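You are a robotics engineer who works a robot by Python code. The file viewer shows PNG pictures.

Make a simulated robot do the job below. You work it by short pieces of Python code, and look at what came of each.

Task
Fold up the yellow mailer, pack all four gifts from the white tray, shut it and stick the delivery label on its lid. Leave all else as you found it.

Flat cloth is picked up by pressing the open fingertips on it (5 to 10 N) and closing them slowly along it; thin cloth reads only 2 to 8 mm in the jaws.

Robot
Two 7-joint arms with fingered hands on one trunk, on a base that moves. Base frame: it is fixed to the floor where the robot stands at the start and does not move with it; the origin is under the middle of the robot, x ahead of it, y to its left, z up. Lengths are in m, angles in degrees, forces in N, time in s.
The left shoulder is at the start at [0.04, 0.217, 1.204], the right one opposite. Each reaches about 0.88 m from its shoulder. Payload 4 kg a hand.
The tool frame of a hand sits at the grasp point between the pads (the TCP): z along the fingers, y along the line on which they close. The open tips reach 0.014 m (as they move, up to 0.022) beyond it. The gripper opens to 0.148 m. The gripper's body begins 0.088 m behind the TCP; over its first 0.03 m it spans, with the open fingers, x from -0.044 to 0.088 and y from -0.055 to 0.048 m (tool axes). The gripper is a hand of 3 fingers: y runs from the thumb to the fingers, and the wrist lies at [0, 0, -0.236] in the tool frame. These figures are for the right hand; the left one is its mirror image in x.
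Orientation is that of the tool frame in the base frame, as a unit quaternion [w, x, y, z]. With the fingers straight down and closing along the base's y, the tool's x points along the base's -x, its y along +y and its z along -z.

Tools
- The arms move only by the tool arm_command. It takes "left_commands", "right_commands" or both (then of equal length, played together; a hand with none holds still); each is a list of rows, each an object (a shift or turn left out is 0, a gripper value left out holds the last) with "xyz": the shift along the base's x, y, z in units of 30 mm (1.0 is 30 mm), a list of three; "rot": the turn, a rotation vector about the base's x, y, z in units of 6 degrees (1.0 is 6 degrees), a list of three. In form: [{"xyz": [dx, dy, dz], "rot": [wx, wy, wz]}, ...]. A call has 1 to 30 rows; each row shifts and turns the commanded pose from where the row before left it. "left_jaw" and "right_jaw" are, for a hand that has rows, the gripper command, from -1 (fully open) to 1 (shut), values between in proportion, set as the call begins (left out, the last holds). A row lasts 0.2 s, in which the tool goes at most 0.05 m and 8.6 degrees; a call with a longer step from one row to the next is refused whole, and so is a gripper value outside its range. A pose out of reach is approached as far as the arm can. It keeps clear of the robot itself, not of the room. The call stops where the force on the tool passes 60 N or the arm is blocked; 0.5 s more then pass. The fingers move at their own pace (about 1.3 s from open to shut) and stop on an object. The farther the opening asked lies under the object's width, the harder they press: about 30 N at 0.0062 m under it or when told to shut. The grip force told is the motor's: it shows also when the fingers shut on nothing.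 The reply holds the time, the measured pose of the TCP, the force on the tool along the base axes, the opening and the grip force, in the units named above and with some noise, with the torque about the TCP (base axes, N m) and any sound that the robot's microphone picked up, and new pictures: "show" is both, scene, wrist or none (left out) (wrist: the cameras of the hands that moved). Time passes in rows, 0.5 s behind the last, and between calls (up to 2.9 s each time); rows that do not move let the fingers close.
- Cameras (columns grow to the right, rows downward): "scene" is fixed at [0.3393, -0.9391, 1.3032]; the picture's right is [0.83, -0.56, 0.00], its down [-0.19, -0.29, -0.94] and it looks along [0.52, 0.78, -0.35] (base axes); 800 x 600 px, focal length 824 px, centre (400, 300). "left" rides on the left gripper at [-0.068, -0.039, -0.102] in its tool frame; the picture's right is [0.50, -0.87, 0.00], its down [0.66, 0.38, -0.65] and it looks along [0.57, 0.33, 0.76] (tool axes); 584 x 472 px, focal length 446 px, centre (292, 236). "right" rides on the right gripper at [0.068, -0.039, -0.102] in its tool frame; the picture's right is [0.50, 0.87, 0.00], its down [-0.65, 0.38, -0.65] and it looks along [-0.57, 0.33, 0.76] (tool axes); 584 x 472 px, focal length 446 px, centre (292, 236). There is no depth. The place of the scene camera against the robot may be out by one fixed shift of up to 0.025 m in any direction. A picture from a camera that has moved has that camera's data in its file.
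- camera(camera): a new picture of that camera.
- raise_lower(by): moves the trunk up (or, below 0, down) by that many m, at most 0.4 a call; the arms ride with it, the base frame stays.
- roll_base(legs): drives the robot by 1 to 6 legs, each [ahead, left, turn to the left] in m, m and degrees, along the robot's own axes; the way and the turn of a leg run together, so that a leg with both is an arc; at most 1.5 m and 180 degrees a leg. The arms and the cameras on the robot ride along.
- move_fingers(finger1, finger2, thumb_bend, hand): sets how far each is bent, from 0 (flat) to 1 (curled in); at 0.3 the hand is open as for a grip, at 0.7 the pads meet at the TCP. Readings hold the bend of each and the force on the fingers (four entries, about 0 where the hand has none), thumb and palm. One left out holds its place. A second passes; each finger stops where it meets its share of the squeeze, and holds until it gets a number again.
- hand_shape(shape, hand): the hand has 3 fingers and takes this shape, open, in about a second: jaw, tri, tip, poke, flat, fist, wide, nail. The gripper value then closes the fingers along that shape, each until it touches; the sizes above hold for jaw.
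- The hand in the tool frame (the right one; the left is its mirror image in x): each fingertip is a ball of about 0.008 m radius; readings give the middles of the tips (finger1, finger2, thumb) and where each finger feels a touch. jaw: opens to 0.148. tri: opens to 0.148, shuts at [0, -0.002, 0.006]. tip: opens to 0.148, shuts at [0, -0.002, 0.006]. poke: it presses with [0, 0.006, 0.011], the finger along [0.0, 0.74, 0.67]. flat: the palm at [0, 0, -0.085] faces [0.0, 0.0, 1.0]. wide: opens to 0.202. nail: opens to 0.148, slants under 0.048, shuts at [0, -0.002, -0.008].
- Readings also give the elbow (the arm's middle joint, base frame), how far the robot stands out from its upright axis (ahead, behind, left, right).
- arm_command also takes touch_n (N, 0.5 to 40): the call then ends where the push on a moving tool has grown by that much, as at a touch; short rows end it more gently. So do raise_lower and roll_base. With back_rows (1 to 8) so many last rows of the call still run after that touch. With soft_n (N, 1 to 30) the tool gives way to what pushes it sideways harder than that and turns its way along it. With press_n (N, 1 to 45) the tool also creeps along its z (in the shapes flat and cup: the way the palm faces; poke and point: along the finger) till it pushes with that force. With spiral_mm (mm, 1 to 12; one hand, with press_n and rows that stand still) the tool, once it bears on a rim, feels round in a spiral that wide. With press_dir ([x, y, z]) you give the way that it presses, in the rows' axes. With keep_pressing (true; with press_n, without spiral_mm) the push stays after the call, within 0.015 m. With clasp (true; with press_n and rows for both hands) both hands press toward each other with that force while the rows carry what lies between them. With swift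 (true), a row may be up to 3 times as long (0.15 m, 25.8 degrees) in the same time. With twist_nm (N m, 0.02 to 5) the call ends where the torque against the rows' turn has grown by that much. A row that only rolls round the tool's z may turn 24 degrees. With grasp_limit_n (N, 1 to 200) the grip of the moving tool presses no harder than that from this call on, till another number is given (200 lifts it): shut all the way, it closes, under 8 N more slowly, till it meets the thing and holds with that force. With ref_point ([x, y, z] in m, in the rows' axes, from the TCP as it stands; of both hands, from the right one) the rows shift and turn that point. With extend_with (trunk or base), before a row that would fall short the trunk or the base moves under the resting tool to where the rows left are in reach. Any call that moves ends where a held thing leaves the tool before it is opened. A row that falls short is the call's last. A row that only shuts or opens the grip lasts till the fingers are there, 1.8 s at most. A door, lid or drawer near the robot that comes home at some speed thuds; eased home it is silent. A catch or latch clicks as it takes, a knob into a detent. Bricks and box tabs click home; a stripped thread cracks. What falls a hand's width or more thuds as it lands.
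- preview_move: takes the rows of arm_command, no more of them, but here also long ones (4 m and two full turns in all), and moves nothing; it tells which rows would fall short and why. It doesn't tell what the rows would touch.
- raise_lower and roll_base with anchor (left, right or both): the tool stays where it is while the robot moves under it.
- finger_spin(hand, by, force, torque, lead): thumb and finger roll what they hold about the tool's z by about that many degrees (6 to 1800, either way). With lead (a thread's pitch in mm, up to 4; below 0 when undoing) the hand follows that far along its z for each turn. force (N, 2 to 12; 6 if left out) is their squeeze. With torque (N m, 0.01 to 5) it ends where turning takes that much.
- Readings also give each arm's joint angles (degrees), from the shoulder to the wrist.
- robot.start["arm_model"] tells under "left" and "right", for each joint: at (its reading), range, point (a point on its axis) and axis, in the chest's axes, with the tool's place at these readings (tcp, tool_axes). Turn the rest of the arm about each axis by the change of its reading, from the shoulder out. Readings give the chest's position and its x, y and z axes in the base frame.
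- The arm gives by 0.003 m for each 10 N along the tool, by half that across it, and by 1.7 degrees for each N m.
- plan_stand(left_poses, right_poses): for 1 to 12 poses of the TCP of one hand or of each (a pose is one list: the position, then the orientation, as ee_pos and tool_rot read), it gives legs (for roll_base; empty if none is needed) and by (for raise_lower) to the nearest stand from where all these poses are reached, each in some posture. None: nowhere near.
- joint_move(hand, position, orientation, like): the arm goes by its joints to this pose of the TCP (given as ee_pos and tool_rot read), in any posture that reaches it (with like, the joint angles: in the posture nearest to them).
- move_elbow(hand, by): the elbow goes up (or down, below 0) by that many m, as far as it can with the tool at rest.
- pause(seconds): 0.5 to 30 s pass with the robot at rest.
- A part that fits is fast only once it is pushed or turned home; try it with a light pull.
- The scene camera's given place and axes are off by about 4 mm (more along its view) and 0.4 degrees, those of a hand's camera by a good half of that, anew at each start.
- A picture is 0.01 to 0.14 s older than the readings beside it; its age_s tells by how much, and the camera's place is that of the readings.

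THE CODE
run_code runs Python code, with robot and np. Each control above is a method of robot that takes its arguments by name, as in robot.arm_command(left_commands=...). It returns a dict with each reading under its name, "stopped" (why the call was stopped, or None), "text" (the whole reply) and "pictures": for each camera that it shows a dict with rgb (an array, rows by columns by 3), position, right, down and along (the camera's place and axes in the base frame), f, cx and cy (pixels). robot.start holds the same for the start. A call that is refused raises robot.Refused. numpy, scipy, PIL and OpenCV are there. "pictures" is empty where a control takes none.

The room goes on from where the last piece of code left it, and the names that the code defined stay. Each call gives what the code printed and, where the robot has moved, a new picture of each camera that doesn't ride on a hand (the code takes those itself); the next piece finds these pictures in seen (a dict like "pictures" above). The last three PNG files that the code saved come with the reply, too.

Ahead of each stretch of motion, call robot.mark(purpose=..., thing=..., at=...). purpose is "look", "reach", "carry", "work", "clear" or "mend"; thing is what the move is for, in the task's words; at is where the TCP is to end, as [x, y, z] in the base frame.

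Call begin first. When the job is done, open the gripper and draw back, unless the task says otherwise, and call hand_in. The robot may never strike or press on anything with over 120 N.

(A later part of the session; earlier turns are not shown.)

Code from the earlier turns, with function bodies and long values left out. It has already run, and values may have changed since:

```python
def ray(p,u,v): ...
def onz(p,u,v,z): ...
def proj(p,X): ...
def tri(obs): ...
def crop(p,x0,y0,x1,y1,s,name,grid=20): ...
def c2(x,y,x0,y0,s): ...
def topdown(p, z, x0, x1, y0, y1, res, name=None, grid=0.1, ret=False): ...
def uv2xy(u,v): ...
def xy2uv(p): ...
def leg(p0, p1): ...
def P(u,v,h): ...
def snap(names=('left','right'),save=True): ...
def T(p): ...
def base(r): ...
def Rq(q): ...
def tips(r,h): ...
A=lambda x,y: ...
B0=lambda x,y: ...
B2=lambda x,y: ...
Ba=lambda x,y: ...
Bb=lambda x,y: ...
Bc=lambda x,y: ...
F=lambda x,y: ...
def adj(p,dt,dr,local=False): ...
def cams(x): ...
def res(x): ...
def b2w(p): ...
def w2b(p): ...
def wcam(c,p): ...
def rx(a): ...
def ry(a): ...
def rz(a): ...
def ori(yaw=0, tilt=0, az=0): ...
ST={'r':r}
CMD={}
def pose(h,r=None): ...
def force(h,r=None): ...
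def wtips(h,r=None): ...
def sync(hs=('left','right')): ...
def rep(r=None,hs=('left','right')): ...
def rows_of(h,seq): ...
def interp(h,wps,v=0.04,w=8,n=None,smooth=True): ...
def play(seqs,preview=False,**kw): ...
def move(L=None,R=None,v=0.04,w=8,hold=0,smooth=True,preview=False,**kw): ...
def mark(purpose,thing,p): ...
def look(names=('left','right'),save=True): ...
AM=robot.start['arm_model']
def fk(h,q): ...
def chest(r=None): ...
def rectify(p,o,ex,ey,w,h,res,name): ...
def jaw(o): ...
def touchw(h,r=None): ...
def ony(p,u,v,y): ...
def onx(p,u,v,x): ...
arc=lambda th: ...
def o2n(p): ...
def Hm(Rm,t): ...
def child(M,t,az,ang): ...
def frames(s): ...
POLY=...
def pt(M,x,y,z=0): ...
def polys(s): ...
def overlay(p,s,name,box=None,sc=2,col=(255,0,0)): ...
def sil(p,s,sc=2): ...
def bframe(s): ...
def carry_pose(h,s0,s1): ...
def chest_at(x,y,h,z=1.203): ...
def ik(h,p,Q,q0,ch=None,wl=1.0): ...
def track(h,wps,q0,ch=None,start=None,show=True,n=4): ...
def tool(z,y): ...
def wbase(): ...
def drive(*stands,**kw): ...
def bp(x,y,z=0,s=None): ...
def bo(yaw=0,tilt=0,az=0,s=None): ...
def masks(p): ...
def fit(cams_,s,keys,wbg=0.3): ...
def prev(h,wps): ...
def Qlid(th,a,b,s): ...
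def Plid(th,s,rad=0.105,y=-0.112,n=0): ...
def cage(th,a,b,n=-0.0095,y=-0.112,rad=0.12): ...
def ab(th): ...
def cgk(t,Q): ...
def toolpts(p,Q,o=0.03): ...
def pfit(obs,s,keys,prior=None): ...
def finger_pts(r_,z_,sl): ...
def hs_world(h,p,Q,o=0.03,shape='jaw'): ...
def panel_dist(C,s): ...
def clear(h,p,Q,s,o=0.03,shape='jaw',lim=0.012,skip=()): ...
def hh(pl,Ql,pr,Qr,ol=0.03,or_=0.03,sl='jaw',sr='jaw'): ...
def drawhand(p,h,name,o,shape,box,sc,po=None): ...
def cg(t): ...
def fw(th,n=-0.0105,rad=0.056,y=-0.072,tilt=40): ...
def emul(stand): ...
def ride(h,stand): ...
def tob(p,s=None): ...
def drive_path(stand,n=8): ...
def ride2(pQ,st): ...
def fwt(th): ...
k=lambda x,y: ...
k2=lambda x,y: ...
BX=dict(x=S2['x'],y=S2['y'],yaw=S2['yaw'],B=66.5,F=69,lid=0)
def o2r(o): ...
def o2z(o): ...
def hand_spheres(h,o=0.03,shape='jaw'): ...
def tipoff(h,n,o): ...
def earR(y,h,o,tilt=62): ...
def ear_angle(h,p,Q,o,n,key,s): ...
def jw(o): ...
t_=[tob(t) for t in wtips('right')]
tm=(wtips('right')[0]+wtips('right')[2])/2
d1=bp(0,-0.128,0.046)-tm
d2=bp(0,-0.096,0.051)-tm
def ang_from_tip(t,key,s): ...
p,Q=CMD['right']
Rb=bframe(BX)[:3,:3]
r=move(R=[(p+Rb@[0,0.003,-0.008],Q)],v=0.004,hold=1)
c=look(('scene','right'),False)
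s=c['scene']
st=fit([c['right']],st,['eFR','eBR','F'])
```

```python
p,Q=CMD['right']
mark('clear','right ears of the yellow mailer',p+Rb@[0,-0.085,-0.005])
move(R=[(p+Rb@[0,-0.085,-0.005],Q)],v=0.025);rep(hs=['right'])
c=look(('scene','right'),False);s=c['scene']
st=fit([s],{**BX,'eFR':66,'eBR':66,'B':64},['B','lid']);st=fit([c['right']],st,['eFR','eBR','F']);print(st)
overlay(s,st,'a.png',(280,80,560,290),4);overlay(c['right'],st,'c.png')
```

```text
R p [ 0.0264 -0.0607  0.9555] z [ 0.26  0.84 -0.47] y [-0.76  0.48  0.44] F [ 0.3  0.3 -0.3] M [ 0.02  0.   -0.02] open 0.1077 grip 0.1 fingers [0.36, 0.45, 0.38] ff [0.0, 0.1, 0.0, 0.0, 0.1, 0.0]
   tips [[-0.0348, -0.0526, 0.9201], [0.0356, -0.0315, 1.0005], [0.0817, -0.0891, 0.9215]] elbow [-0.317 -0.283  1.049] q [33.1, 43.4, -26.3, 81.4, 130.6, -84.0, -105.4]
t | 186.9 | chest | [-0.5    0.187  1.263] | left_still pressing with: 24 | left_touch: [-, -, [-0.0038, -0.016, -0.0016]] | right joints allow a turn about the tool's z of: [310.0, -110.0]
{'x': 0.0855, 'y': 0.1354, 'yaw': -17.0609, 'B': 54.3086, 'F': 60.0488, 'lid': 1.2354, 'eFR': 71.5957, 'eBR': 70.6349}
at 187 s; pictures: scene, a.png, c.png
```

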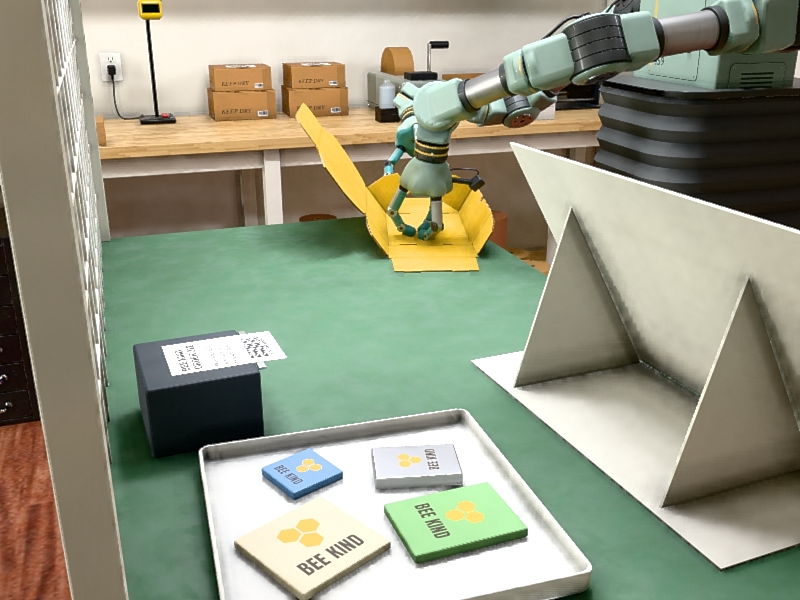

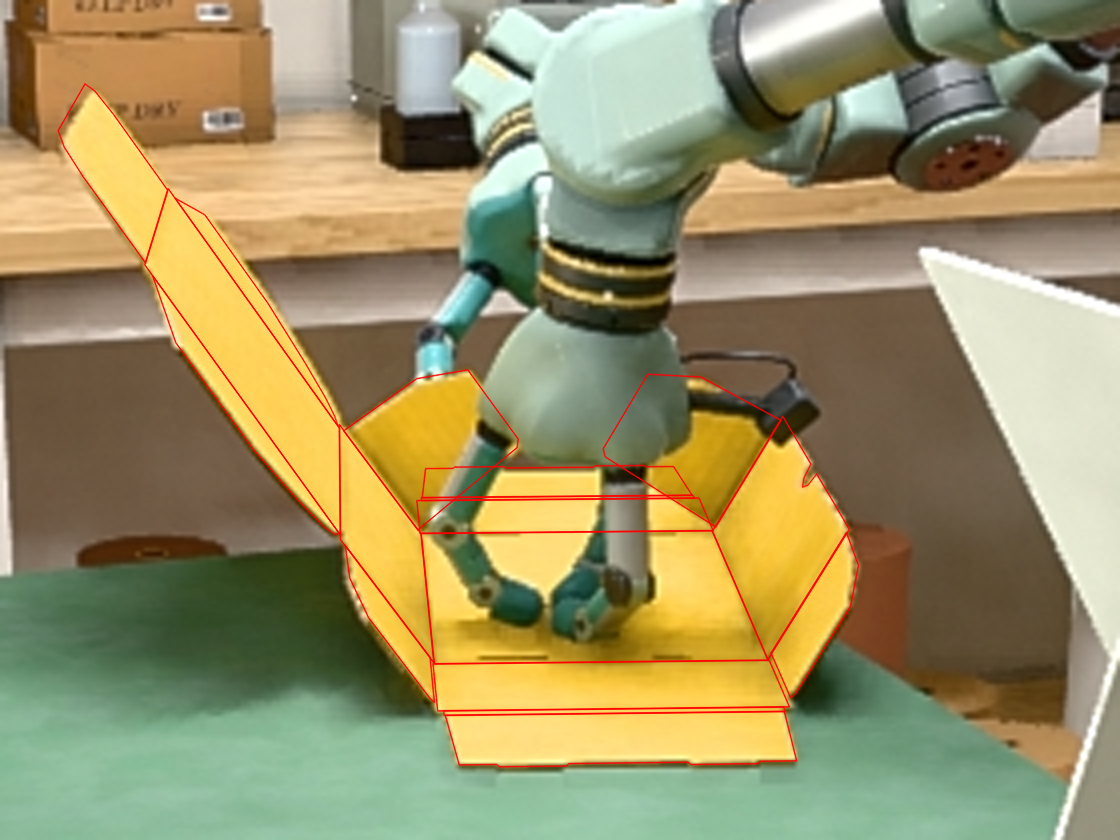

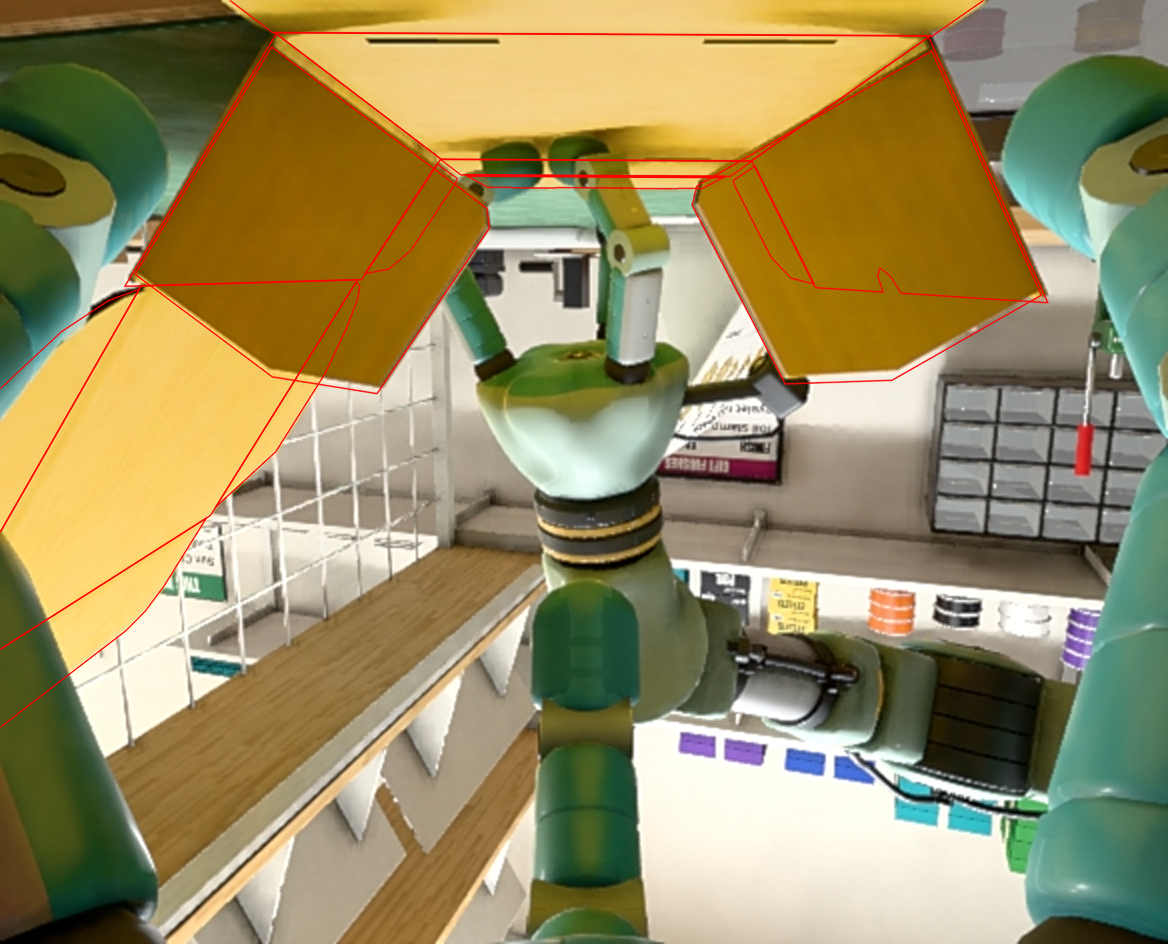

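```python
BX={**st,'lid':0,'B':55}
T2={**BX,'x':0.06,'y':0.19,'yaw':9}
AZ=68
def Qr(tilt,s,az=AZ): return bo(az-90,tilt,az,s)
PIN=np.array([0,-0.002,0.006])
def pinchR(s,y=-0.238,h=-0.001,tilt=62): Q=Qr(tilt,s);return bp(-0.005,y,h,s)-Q@PIN,Q
def flapR(ch,s,rad=0.122,n=-0.0105,o=0.045):
    Q=Qr(np.interp(ch,[0,60,112],[60,48,36]),s);return pt(frames({**s,'R':ch})['R'],rad,-0.005,n)-Q@tipoff('right','th',o),Q
wR=[(bp(-0.01,-0.30,0.055),bo(25,60,80)),pinchR(BX,-0.30,0.002),pinchR(BX)]
for a in interp('right',wR[:2]): print(clear('right',*a,BX,0.09),end=';')
print();print(clear('right',*pinchR(BX),BX,0.04),'|',clear('right',*pinchR(T2),T2,0.0,skip=('iR',)))
for ch in (0,30,60,90,112):
    ps=min(ch*0.7,22);s_={**T2,'R':ch-ps*0.43,'iR':ps,'eFR':90,'eBR':90};print(ch,clear('right',*flapR(ch,T2),s_,0.045))
prev('right',wR+[pinchR(T2)]+[flapR(t,T2) for t in (0,40,80,112)])
sync(['left']);prev('left',[carry_pose('left',BX,T2)])
```

```text
;;;;;;;;;;;
iR-f1tip:5 iR-f2tip:5 iR-f10:10 iR-f20:10 | 
0 iR-thtip:0 iR-th0:2 iR-th1:3
30 iR-thtip:-0 iR-th0:4
60 iR-thtip:-0 iR-th0:6 iR-f2tip:11 iR-f20:12
90 iR-thtip:-0 iR-f2tip:5 iR-th0:6 iR-f20:9
112 iR-thtip:-0 iR-th0:6 iR-f2tip:6 iR-f20:11
every row is in reach
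right fingertips at the last pose, as now bent (base frame): [[1.261, 0.237, 1.037], [1.168, 0.293, 1.033], [1.246, 0.342, 0.976]]
every row is in reach
left fingertips at the last pose, as now bent (base frame): [[1.208, 0.19, 0.879], [1.188, 0.18, 0.88], [1.206, 0.167, 0.877]]
at 187 s; pictures: scene
```

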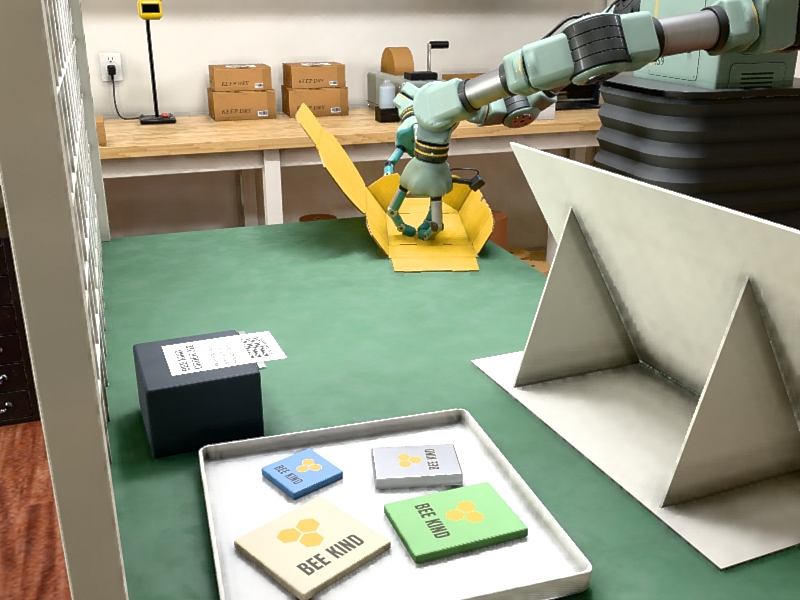

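```python
print(BX)
rep()
P=look(['scene','left','right'],True)
```

```text
{'x': 0.0855, 'y': 0.1354, 'yaw': -17.0609, 'B': 55, 'F': 60.0488, 'lid': 0, 'eFR': 71.5957, 'eBR': 70.6349}
L p [0.1182 0.183  0.8844] z [ 0.08 -0.16 -0.98] y [ 0.18 -0.97  0.17] F [-0.4  0.4 24. ] M [0.33 0.19 0.01] open 0.0118 grip 0.1 nail [0.72, 0.72, 0.61] ff [0.0, 0.1, 0.1, 0.1, 24.1, 0.1]
   tips [[0.1079, 0.1753, 0.8929], [0.13, 0.1806, 0.8934], [0.1142, 0.1973, 0.8909]] elbow [-0.084  0.402  1.222] q [85.3, 7.9, -113.8, 57.4, -96.6, 66.7, 133.3]
R p [ 0.0264 -0.0607  0.9555] z [ 0.26  0.84 -0.47] y [-0.76  0.48  0.44] F [ 0.3  0.3 -0.3] M [ 0.02  0.   -0.02] open 0.1077 grip 0.1 fingers [0.36, 0.45, 0.38] ff [0.0, 0.1, 0.0, 0.0, 0.1, 0.0]
   tips [[-0.0348, -0.0526, 0.9201], [0.0356, -0.0315, 1.0005], [0.0817, -0.0891, 0.9215]] elbow [-0.317 -0.283  1.049] q [33.1, 43.4, -26.3, 81.4, 130.6, -84.0, -105.4]
t | 186.9 | chest | [-0.5    0.187  1.263] | left_still pressing with: 24 | left_touch: [-, -, [-0.0038, -0.016, -0.0016]] | right joints allow a turn about the tool's z of: [310.0, -110.0]
at 187 s; pictures: scene.png, left.png, right.png
```

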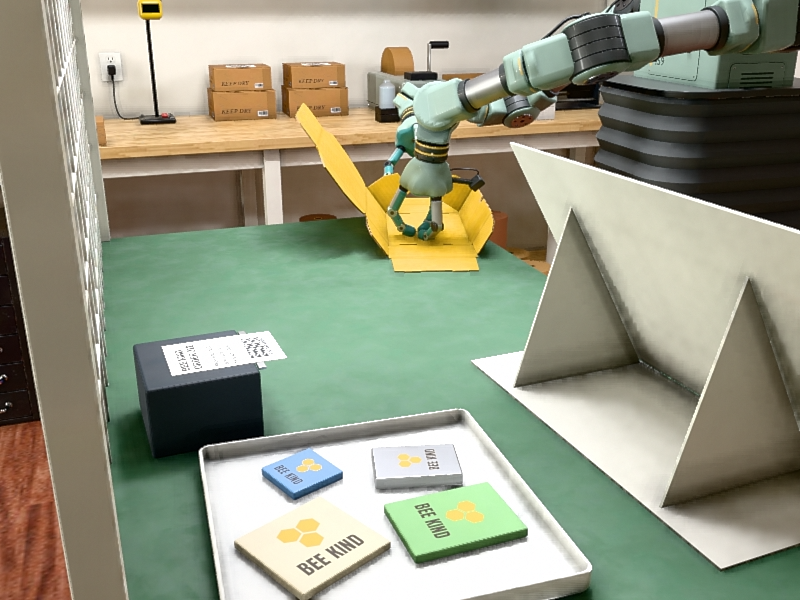

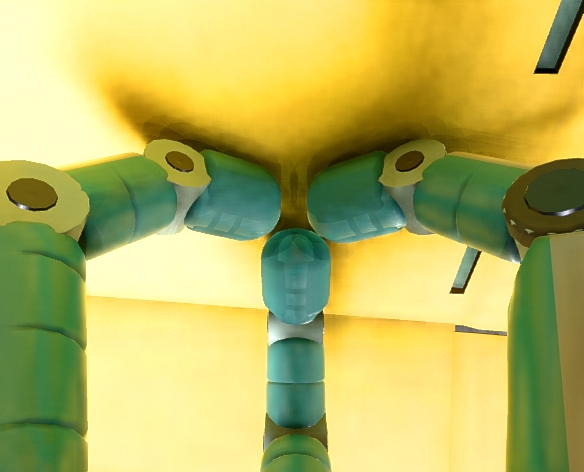

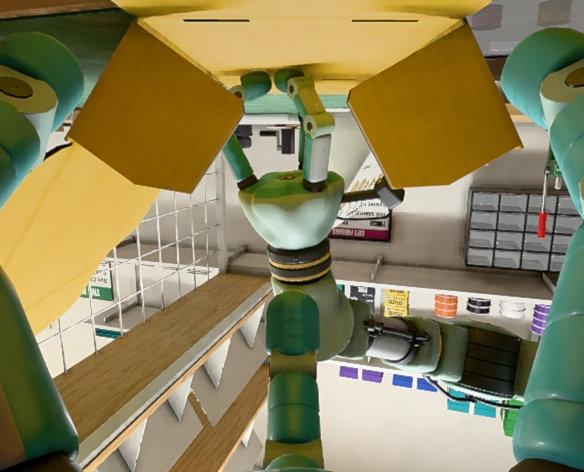

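```python
print(POLY, AZ)
print(np.array(AM['left']['range']).tolist(), np.array(AM['right']['range']).tolist())
overlay(P['scene'],BX,'a.png',(280,80,540,300),4)
overlay(P['right'],BX,'b.png',None,1.5)
```

```text
{'base': [(-0.074, -0.115), (0.074, -0.115), (0.074, 0.115), (-0.074, 0.115)], 'F': [(0, -0.114), (0.068, -0.114), (0.068, -0.01), (0.061, -0.007), (0.058, 0), (0.061, 0.007), (0.068, 0.01), (0.068, 0.114), (0, 0.114)], 'B': [(0, -0.114), (0.0695, -0.114), (0.0695, 0.114), (0, 0.114)], 'lid': [(0, -0.106), (0.1435, -0.106), (0.1435, 0.106), (0, 0.106)], 'tuck': [(0, -0.101), (0.044, -0.101), (0.058, -0.095), (0.064, -0.081), (0.064, 0.081), (0.058, 0.095), (0.044, 0.101), (0, 0.101)], 'eFR': array([[ 0.   , -0.003],
       [ 0.067, -0.003],
       [ 0.07 , -0.006],
       [ 0.07 , -0.05 ],
       [ 0.046, -0.063],
       [ 0.   , -0.066]]), 'eBL': array([[ 0.   , -0.003],
       [ 0.067, -0.003],
       [ 0.07 , -0.006],
       [ 0.07 , -0.05 ],
       [ 0.046, -0.063],
       [ 0.   , -0.066]]), 'eFL': array([[0.   , 0.003],
       [0.067, 0.003],
       [0.07 , 0.006],
       [0.07 , 0.05 ],
       [0.046, 0.063],
       [0.   , 0.066]]), 'eBR': array([[0.   , 0.003],
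       [0.067, 0.003],
       [0.07 , 0.006],
       [0.07 , 0.05 ],
       [0.046, 0.063],
       [0.   , 0.066]]), 'dL': array([[ 0.   , -0.001],
       [ 0.012, -0.004],
       [ 0.025, -0.012],
       [ 0.04 , -0.03 ],
       [ 0.058, -0.063],
       [ 0.058, -0.117],
       [ 0.   , -0.138]]), 'dR': array([[0.   , 0.001],
       [0.012, 0.004],
       [0.025, 0.012],
       [0.04 , 0.03 ],
       [0.058, 0.063],
       [0.058, 0.117],
       [0.   , 0.138]]), 'L': [(0, -0.0745), (0.069, -0.0745), (0.069, 0.0745), (0, 0.0745)], 'sL': [(0, -0.072), (0.0063, -0.072), (0.0063, 0.072), (0, 0.072)], 'iL': [(0, -0.0715), (0.066, -0.068), (0.066, -0.053), (0.069, -0.052), (0.069, -0.025), (0.066, -0.024), (0.066, 0.024), (0.069, 0.025), (0.069, 0.052), (0.066, 0.053), (0.066, 0.068), (0, 0.0715)], 'R': [(0, -0.0745), (0.069, -0.0745), (0.069, 0.0745), (0, 0.0745)], 'sR': [(0, -0.072), (0.0063, -0.072), (0.0063, 0.072), (0, 0.072)], 'iR': [(0, -0.0715), (0.066, -0.068), (0.066, -0.053), (0.069, -0.052), (0.069, -0.025), (0.066, -0.024), (0.066, 0.024), (0.069, 0.025), (0.069, 0.052), (0.066, 0.053), (0.066, 0.068), (0, 0.0715)]} 68
[[-66.0, 170.0], [-23.0, 147.0], [-147.0, 147.0], [2.0, 144.0], [-164.0, 164.0], [-164.0, 164.0], [-172.0, 172.0]] [[-66.0, 170.0], [-23.0, 147.0], [-147.0, 147.0], [2.0, 144.0], [-164.0, 164.0], [-164.0, 164.0], [-172.0, 172.0]]
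at 187 s; pictures: a.png, b.png
```

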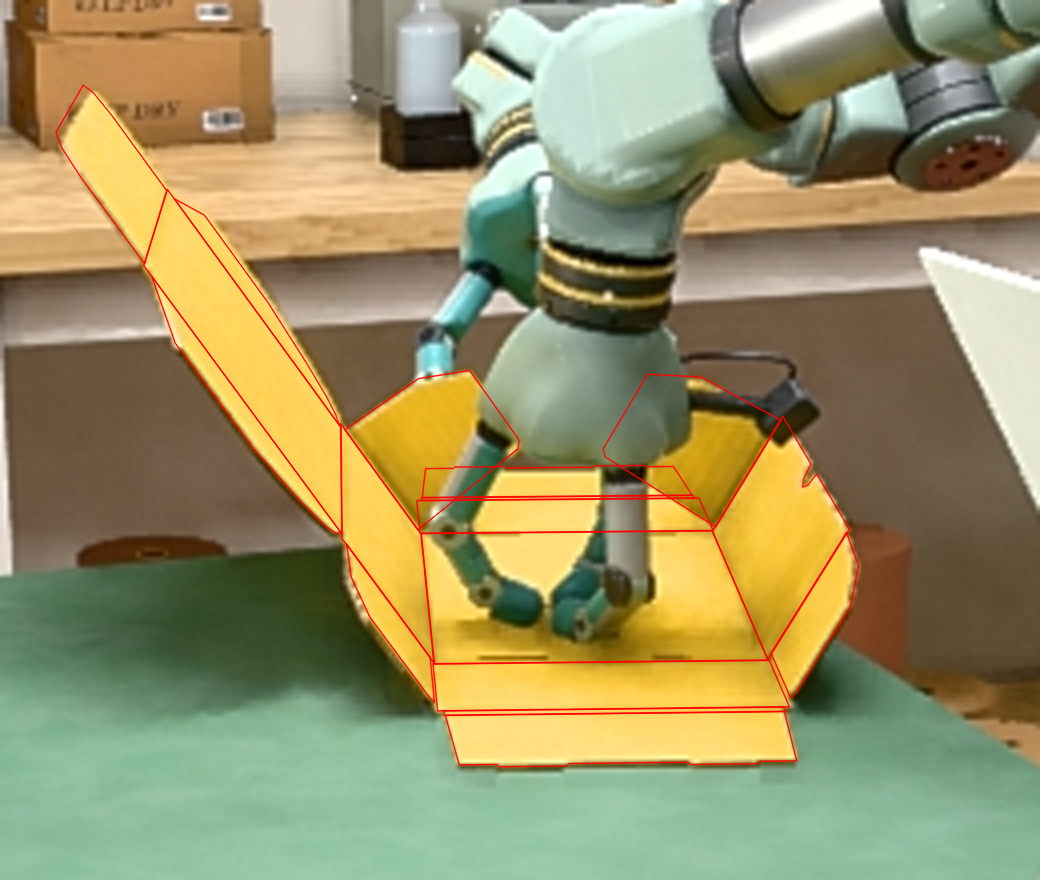

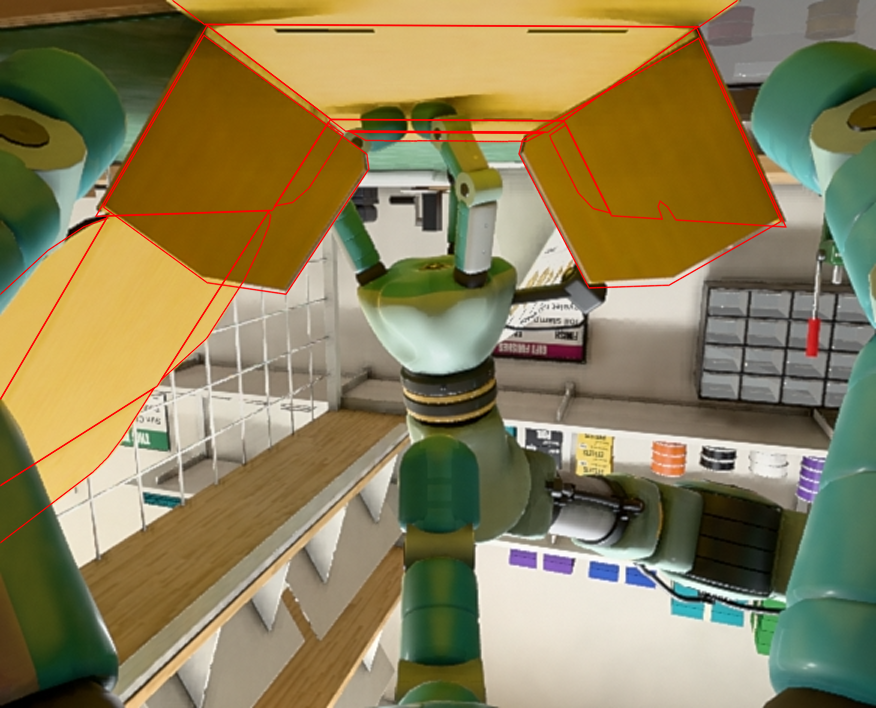

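```python
wR=[(bp(-0.01,-0.30,0.055),bo(25,60,80)),pinchR(BX,-0.30,0.002),pinchR(BX)]
mark('reach','right side flap of the yellow mailer',wR[-1][0])
r=move(R=wR,v=0.03,right_jaw=jw(0.04))
rep()
P=look(['right'],True)
overlay(P['right'],BX,'b.png',None,1.5)
print([tob(t).round(4) for t in wtips('right')])
```

```text
L p [0.1174 0.1828 0.8842] z [ 0.09 -0.15 -0.98] y [ 0.18 -0.97  0.17] F [ 0.7  1.9 24.2] M [ 0.32  0.16 -0.01] open 0.0117 grip 0.0 nail [0.72, 0.72, 0.61] ff [0.0, 0.0, 0.0, 0.0, 23.8, 0.0]
   tips [[0.1071, 0.175, 0.8927], [0.1292, 0.1804, 0.8932], [0.1145, 0.1953, 0.8912]] elbow [-0.087  0.405  1.219] q [85.3, 7.9, -113.8, 57.4, -96.5, 66.8, 133.2]
R p [ 0.0088 -0.0937  0.8853] z [ 0.56  0.69 -0.47] y [0.29 0.36 0.88] F [-0.5 -0.1  0.1] M [ 0.03 -0.02  0.02] open 0.0404 grip 0.0 wide [0.6, 0.6, 0.59] ff [0.0, 0.0, 0.1, 0.1, 0.0, 0.0]
   tips [[-0.0024, -0.0699, 0.8944], [0.0335, -0.0998, 0.8955], [0.0044, -0.0997, 0.8583]] elbow [-0.392 -0.317  1.051] q [19.1, 53.1, -34.4, 92.2, 118.0, -42.3, -51.8]
t | 190.1 | chest | [-0.502  0.185  1.262] | left_still pressing with: 24 | left_touch: [-, -, [-0.0032, -0.0148, -0.0022]] | right joints allow a turn about the tool's z of: [260.0, -130.0]
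[array([-0.0238, -0.2221,  0.0124]), array([ 0.0193, -0.2401,  0.0135]), array([-0.0085, -0.2485, -0.0237])]
at 190 s; pictures: scene, right.png, b.png
```

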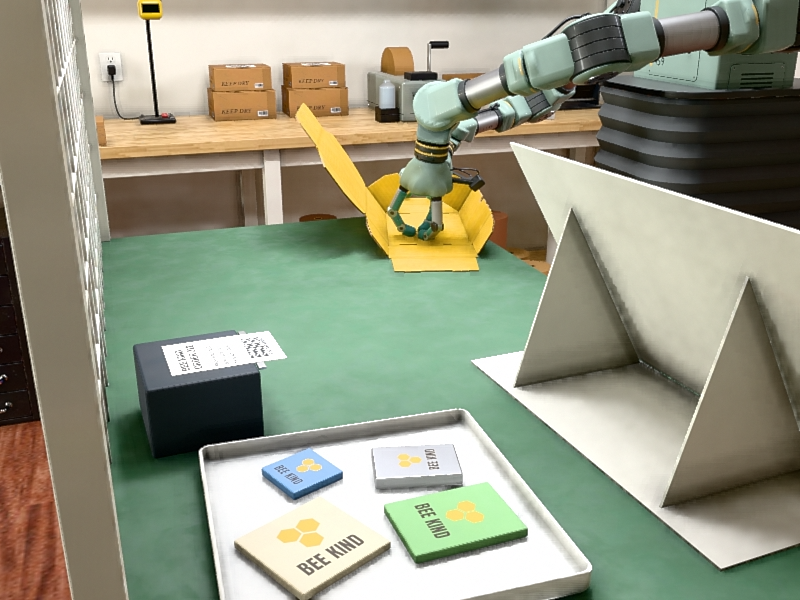

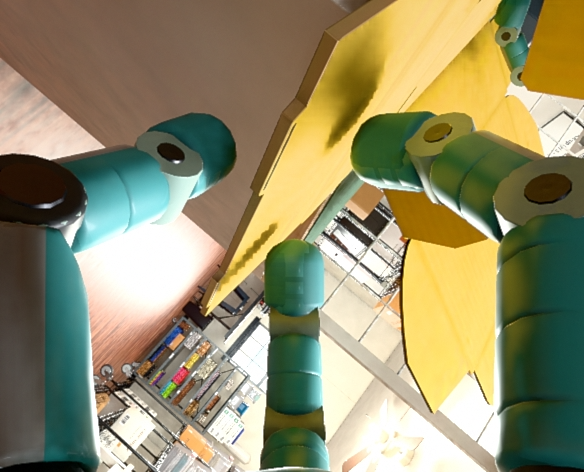

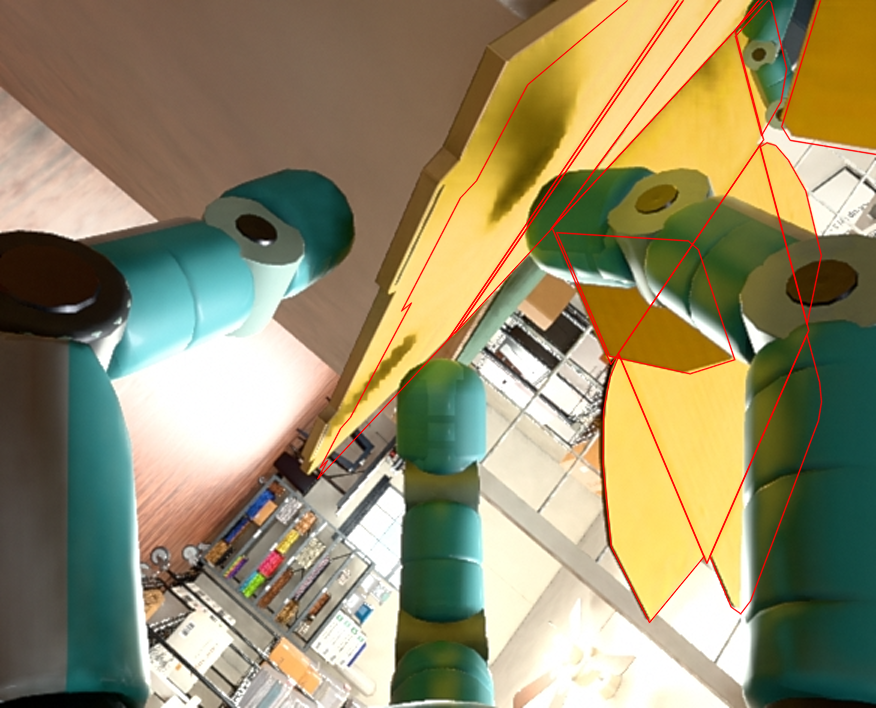

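```python
mark('reach','right side flap of the yellow mailer',pose('right')[0])
r=play({'right':[CMD['right']]},right_jaw=1.0,grasp_limit_n=15)
rep(hs=('right',))
sync(['left'])
def lerp_s(a,b,t): return {**a,**{k:a[k]+(b[k]-a[k])*t for k in('x','y','yaw')}}
def carry2(h,s0,s1,pq=None):
    p,Q=pq or CMD[h];M=bframe(s1)@np.linalg.inv(bframe(s0));return (M@np.r_[p,1])[:3],M[:3,:3]@Q
up=np.array([0,0,0.02])
ts=[0,0,0.05,0.15,0.29,0.43,0.57,0.71,0.85,0.95,1]
Ls=[(carry2('left',BX,lerp_s(BX,T2,t))[0]+up*(0.6 if i==0 else 1),carry2('left',BX,lerp_s(BX,T2,t))[1]) for i,t in enumerate(ts)]
Rs=[carry2('right',BX,lerp_s(BX,T2,t)) for t in ts]
if r['right_opening']<0.008 and r['right_grasp_force']>5:
    mark('carry','yellow mailer',Rs[-1][0])
    r=play({'left':Ls,'right':Rs})
    rep()
    P=look(['scene','left','right'],False)
    overlay(P['scene'],T2,'a.png',(280,80,600,320),3)
    overlay(P['left'],T2,'c.png',None,1.5)
    overlay(P['right'],T2,'b.png',None,1.5)
```

```text
R p [ 0.0074 -0.0925  0.8856] z [ 0.56  0.69 -0.46] y [0.29 0.36 0.89] F [-0.2 -0.3  2. ] M [ 0.1  -0.09 -0.01] open 0.0044 grip 5.5 wide [0.68, 0.68, 0.67] ff [2.7, 2.9, 0.1, 0.0, 2.8, 0.0]
   tips [[0.008, -0.0803, 0.8884], [0.0188, -0.091, 0.8875], [0.0064, -0.0937, 0.8682]] elbow [-0.392 -0.317  1.051] q [19.1, 53.1, -34.2, 92.1, 118.3, -42.5, -52.1]
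t | 192.0 | chest | [-0.502  0.185  1.262] | left_mean force: [-0.31, -1.21, 23.74] | left_still pressing with: 24 | left_touch: [-, -, [-0.0039, -0.0164, -0.0021]] | right_mean force: [0.11, -0.15, 0.65] | right_touch: [[0.01, 0.0032, 0.0174], [-0.0093, 0.0018, 0.017], [-0.0003, -0.015, -0.0054]] | right joints allow a turn about the tool's z of: [260.0, -130.0]
L p [0.0664 0.2476 0.8906] z [ 0.14 -0.11 -0.98] y [ 0.59 -0.79  0.17] F [-0.6 -0.  -0.1] M [ 0.02 -0.   -0.02] open 0.0097 grip 0.0 nail [0.72, 0.73, 0.61] ff [0.1, 0.1, 0.0, 0.0, 0.0, 0.0]
   tips [[0.0607, 0.2362, 0.8992], [0.0782, 0.2507, 0.8995], [0.0571, 0.2587, 0.8963]] elbow [-0.107  0.508  1.202] q [80.5, 24.3, -100.7, 85.4, -125.3, 78.1, 172.9]
R p [ 0.0934 -0.049   0.8883] z [ 0.2   0.86 -0.46] y [0.1  0.45 0.89] F [-1.5 -3.3  6.8] M [ 0.32 -0.04 -0.02] open 0.0062 grip 14.8 wide [0.7, 0.71, 0.67] ff [0.0, 22.2, 0.0, 0.0, 13.7, 0.1]
   tips [[0.0895, -0.0406, 0.892], [0.0996, -0.0434, 0.8914], [0.0933, -0.0487, 0.8754]] elbow [-0.225 -0.212  1.068] q [48.7, 30.8, -40.4, 42.9, 140.0, -91.0, -67.9]
t | 195.0 | chest | [-0.497  0.186  1.263] | right_touch: [-, [-0.0029, 0.0023, 0.0099], [-0.0004, -0.0094, 0.0006]] | left joints allow a turn about the tool's z of: [350.0, -20.0] | right joints allow a turn about the tool's z of: [250.0, -110.0]
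at 195 s; pictures: scene, a.png, c.png, b.png
```

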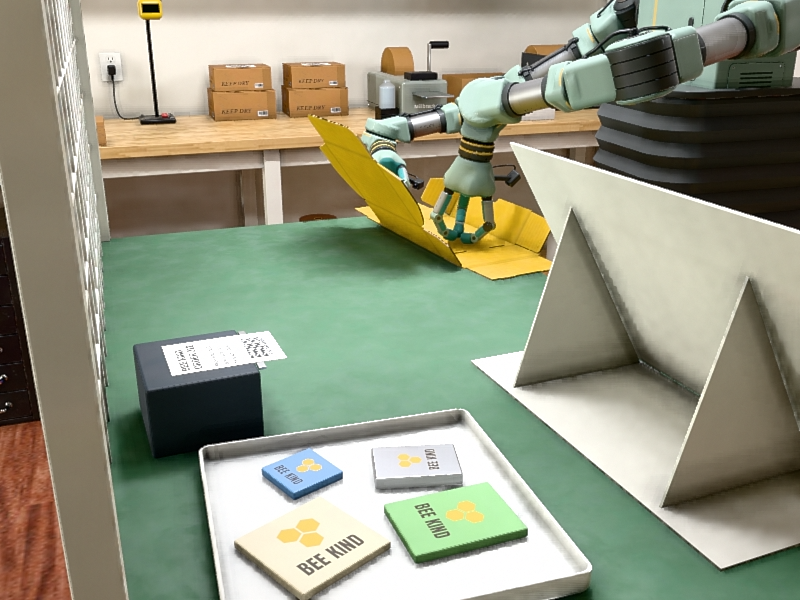

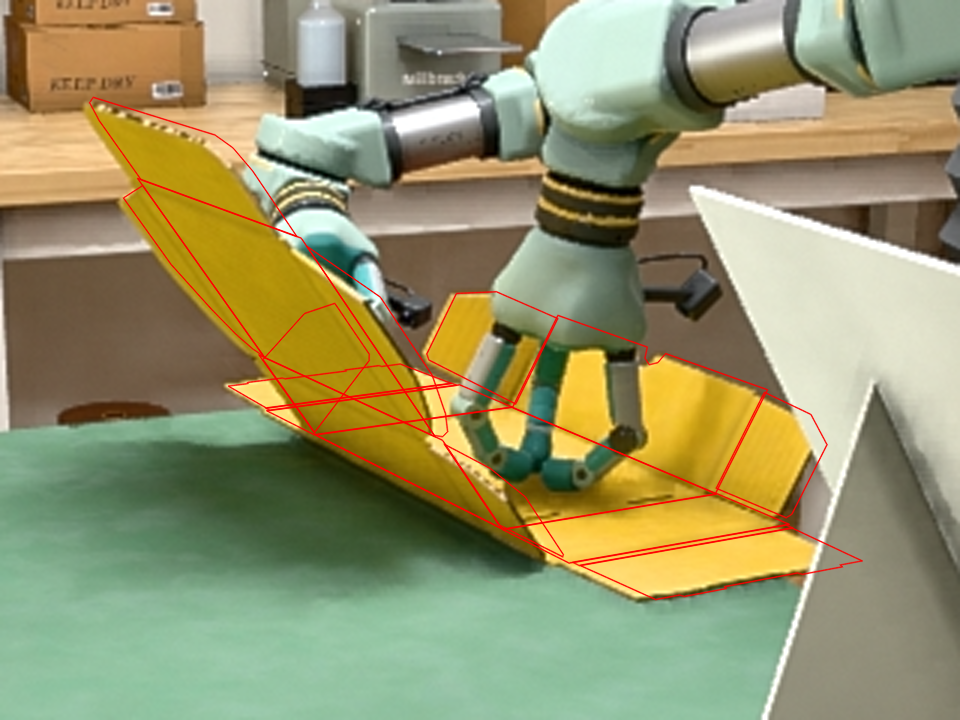

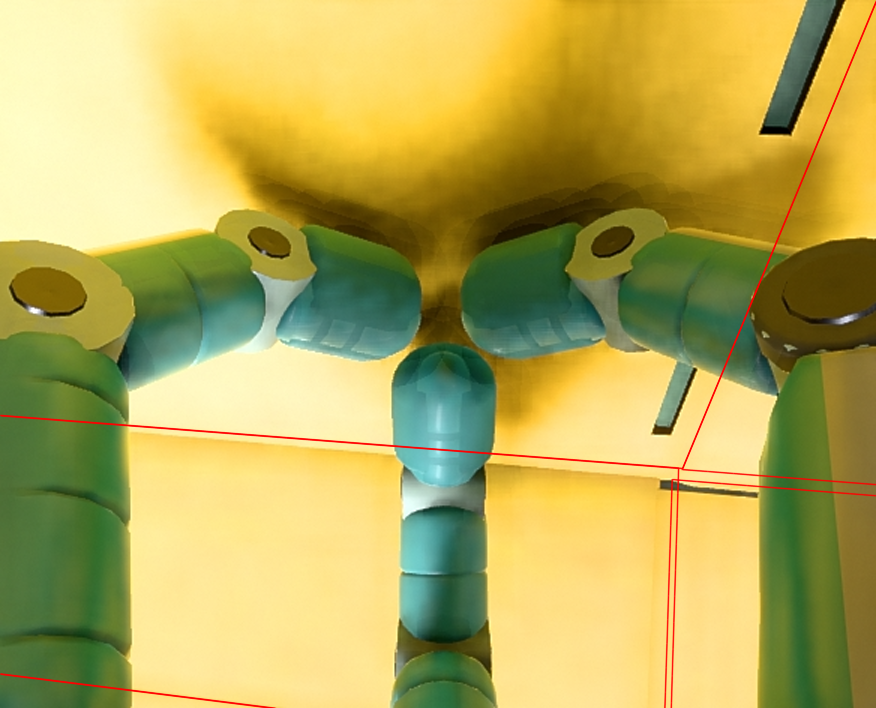

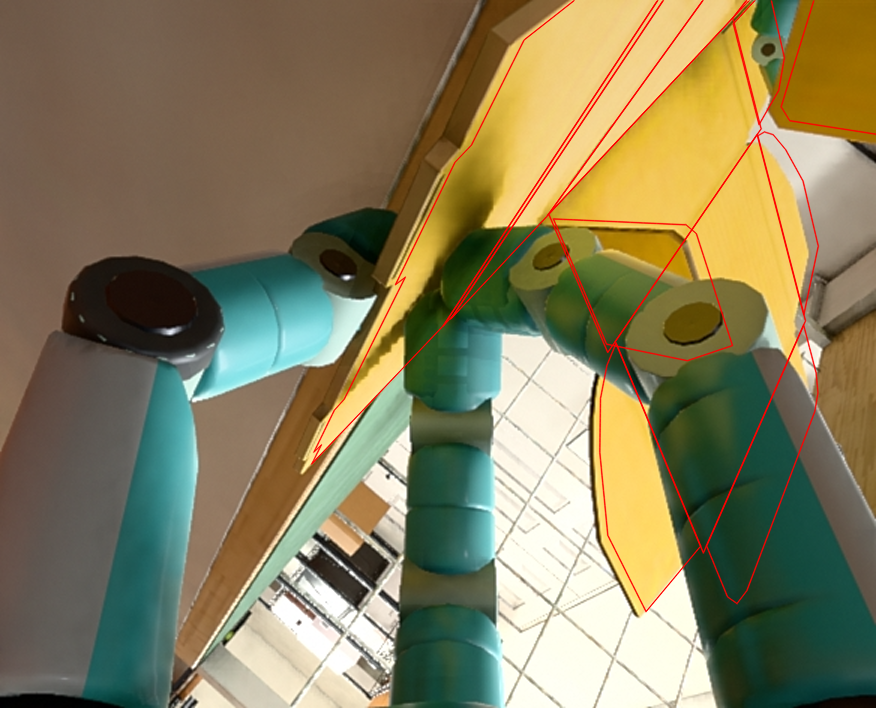

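```python
BX=dict(T2)
sync(['left'])
pL=CMD['left'][0]+[0,0,-0.003]
mark('work','yellow mailer (hold it down)',pL)
r=play({'left':[(pL,CMD['left'][1])]*5},press_n=24,press_dir=[0,0,-1],keep_pressing=True)
rep()
P=look(['scene','left','right'],False)
s_=fit([P['scene']],BX,['x','y','yaw','B','F']);print(s_)
overlay(P['scene'],s_,'a.png',(280,80,600,320),3)
overlay(P['left'],s_,'c.png',None,1.5)
for ch_ in (0,15,30,45,60,75,90,100,112):
    p,Q=flapR(ch_,BX);s2={**BX,'R':ch_,'eFR':max(71,ch_+10),'eBR':max(71,ch_+10)}
    print(ch_,p.round(3),clear('right',p,Q,s2,0.045),hh(*pose('left'),p,Q,0.01,0.045,'nail'))
prev('right',[flapR(c_,BX) for c_ in (0,15,30,45,60,75,90,100,112)])
```

```text
L p [0.0659 0.2492 0.8818] z [ 0.13 -0.1  -0.99] y [ 0.59 -0.79  0.16] F [-5.4  4.2 24.8] M [ 0.23  0.33 -0.01] open 0.012 grip 0.1 nail [0.73, 0.72, 0.61] ff [3.8, 0.0, 0.1, 0.0, 21.2, 0.1]
   tips [[0.0604, 0.238, 0.8921], [0.0778, 0.2517, 0.8917], [0.0583, 0.2592, 0.8905]] elbow [-0.105  0.503  1.197] q [79.4, 23.6, -100.7, 83.6, -125.4, 77.5, 172.1]
R p [ 0.0936 -0.0478  0.8889] z [ 0.2   0.86 -0.47] y [0.1  0.45 0.89] F [ 1.9 -1.1  5.4] M [ 0.26 -0.11 -0.06] open 0.0062 grip 15.2 wide [0.7, 0.71, 0.67] ff [0.0, 22.2, 0.0, 0.0, 13.5, 0.0]
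   tips [[0.0898, -0.0394, 0.8926], [0.0998, -0.0422, 0.892], [0.0935, -0.0475, 0.876]] elbow [-0.222 -0.212  1.071] q [49.0, 30.4, -40.4, 42.0, 139.9, -91.1, -68.3]
t | 196.6 | chest | [-0.501  0.186  1.264] | left_mean force: [2.38, -4.14, 17.26] | left_still pressing with: 24 | left_touch: [[-0.0083, -0.0002, -0.0011], -, [-0.0037, -0.0137, -0.0034]] | right_mean force: [-1.06, 2.33, 5.42] | right_touch: [-, [-0.0033, 0.0031, 0.01], [-0.0001, -0.0091, 0.0017]] | left joints allow a turn about the tool's z of: [350.0, -20.0]
{'x': 0.066, 'y': 0.1866, 'yaw': 8.9699, 'B': 54.7341, 'F': 61.7935, 'lid': 0, 'eFR': 71.5957, 'eBR': 70.6349}
0 [ 0.094 -0.035  0.901] iR-thtip:0 iR-th0:2 iR-th1:3 f12-f1tip:208
15 [ 0.095 -0.032  0.933] iR-thtip:0 iR-th0:3 iR-th1:7 f12-f1tip:205
30 [ 0.093 -0.021  0.962] iR-thtip:0 iR-th0:4 iR-th1:11 f12-f1tip:198
45 [ 0.091 -0.003  0.989] iR-thtip:0 iR-th0:5 palm-f1tip:186
60 [0.088 0.022 1.009] iR-thtip:1 iR-th0:6 palm-f1tip:162
75 [0.084 0.052 1.023] iR-thtip:1 iR-th0:7 iR-f2tip:10 iR-f20:11 palm-f1tip:135
90 [0.079 0.084 1.029] iR-thtip:1 iR-f2tip:6 iR-th0:7 iR-f20:8 palm-f1tip:105
100 [0.076 0.106 1.028] iR-thtip:1 iR-f2tip:5 iR-th0:7 iR-f20:8 palm-f1tip:83
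112 [0.072 0.132 1.022] iR-thtip:1 iR-f2tip:4 iR-th0:7 iR-f20:8 palm-f1tip:57
every row is in reach
right fingertips at the last pose, as now bent (base frame): [[1.223, 0.284, 1.022], [1.214, 0.289, 1.022], [1.224, 0.299, 1.011]]
at 197 s; pictures: scene, a.png, c.png
```

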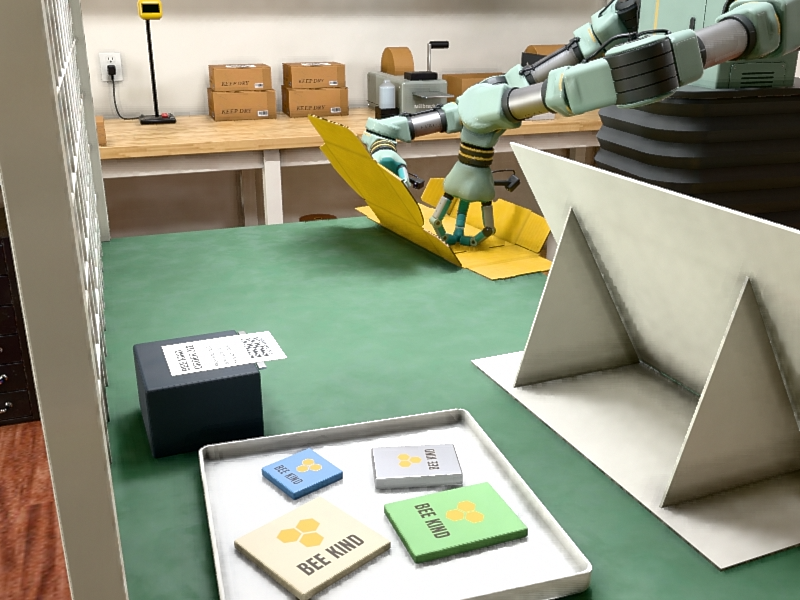

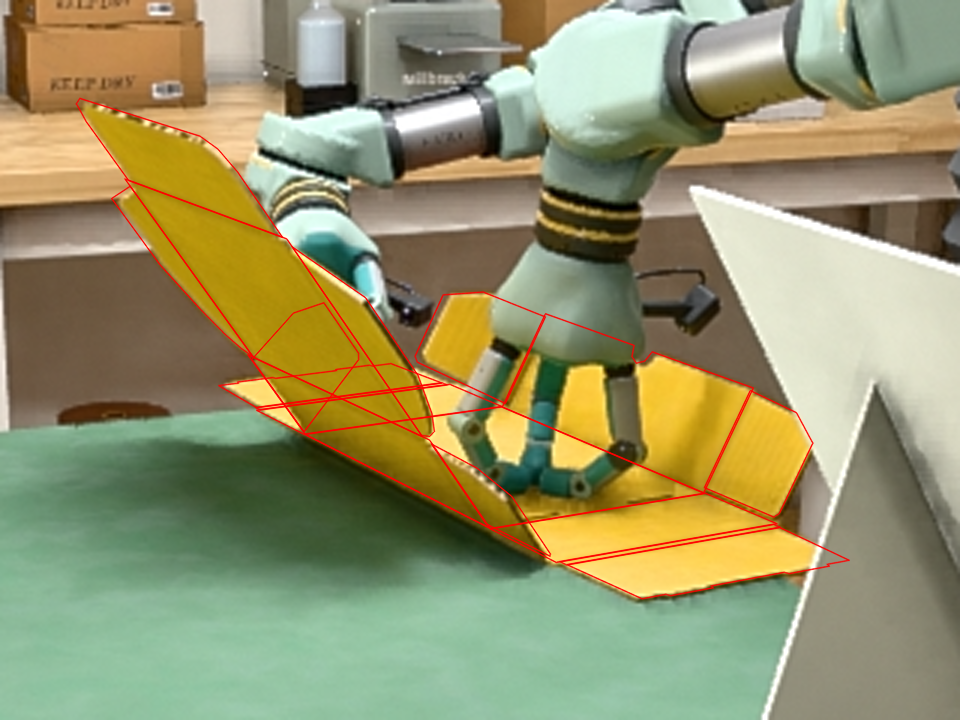

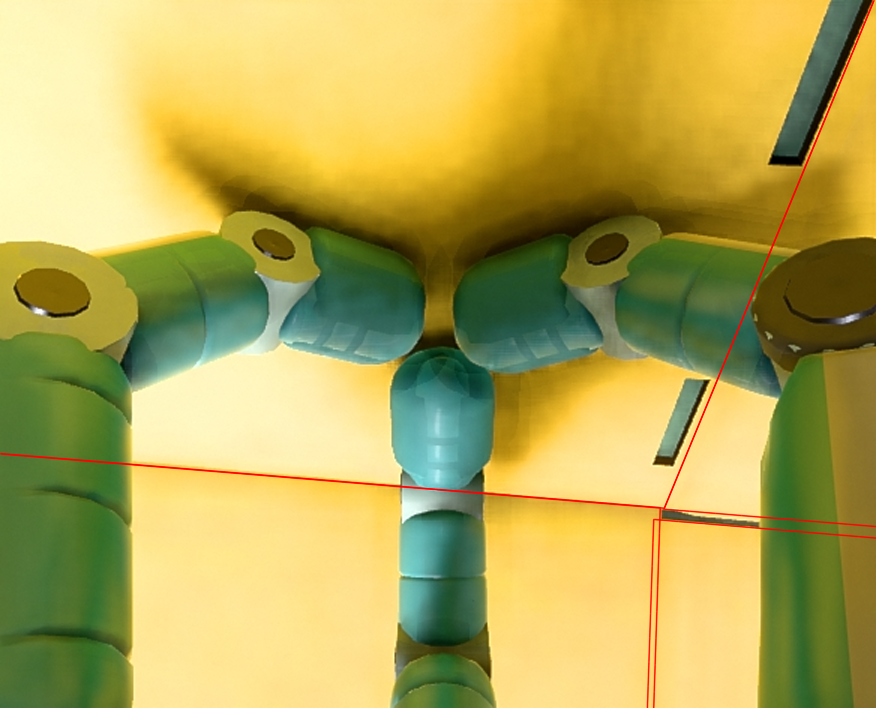

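```python
BX={**BX,'x':0.0655,'y':0.1868,'yaw':8.97,'B':54.7,'F':61.8}
sync(['right'])
chs=[0,2,8,16,25,34,43,52,61,70,79,88,96,103,109,112]
seq=[flapR(c_,BX) for c_ in chs]
mark('work','right side wall of the yellow mailer',seq[-1][0])
r=play({'right':seq},right_jaw=jw(0.045))
rep()
P=look(['scene','left','right'],False)
s2={**BX,'R':112,'eFR':110,'eBR':110}
overlay(P['scene'],s2,'a.png',(280,80,600,320),3)
overlay(P['right'],s2,'b.png',None,1.5)
overlay(P['left'],s2,'c.png',None,1.5)
```

```text
L p [0.068  0.2464 0.8847] z [ 0.14 -0.1  -0.98] y [ 0.59 -0.79  0.17] F [-0.5  1.8 23. ] M [ 0.25  0.3  -0.04] open 0.0124 grip 0.0 nail [0.72, 0.72, 0.61] ff [0.1, 0.0, 0.0, 0.0, 22.9, 0.1]
   tips [[0.0619, 0.2341, 0.8929], [0.0798, 0.2489, 0.8946], [0.0593, 0.2571, 0.8913]] elbow [-0.102  0.499  1.195] q [79.7, 23.7, -100.6, 84.0, -125.4, 77.8, 172.3]
R p [0.0769 0.1273 1.0194] z [ 0.13  0.57 -0.81] y [0.19 0.79 0.58] F [ 0.4 -2.9  0.5] M [-0.08  0.01  0.03] open 0.0455 grip 0.0 wide [0.58, 0.58, 0.58] ff [0.1, 0.0, 0.0, 0.1, 2.2, 0.1]
   tips [[0.0539, 0.1489, 1.0237], [0.1057, 0.1366, 1.0233], [0.0716, 0.1051, 0.9959]] elbow [-0.159 -0.191  1.163] q [70.4, 27.0, -65.6, 84.4, 112.4, -84.8, -4.9]
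t | 200.5 | chest | [-0.499  0.187  1.263] | left_still pressing with: 24 | left_touch: [-, -, [-0.0042, -0.0162, -0.002]] | right_touch: [-, -, [0.0052, -0.034, 0.0159]] | right joints allow a turn about the tool's z of: [220.0, -170.0]
at 200 s; pictures: scene, a.png, b.png, c.png
```

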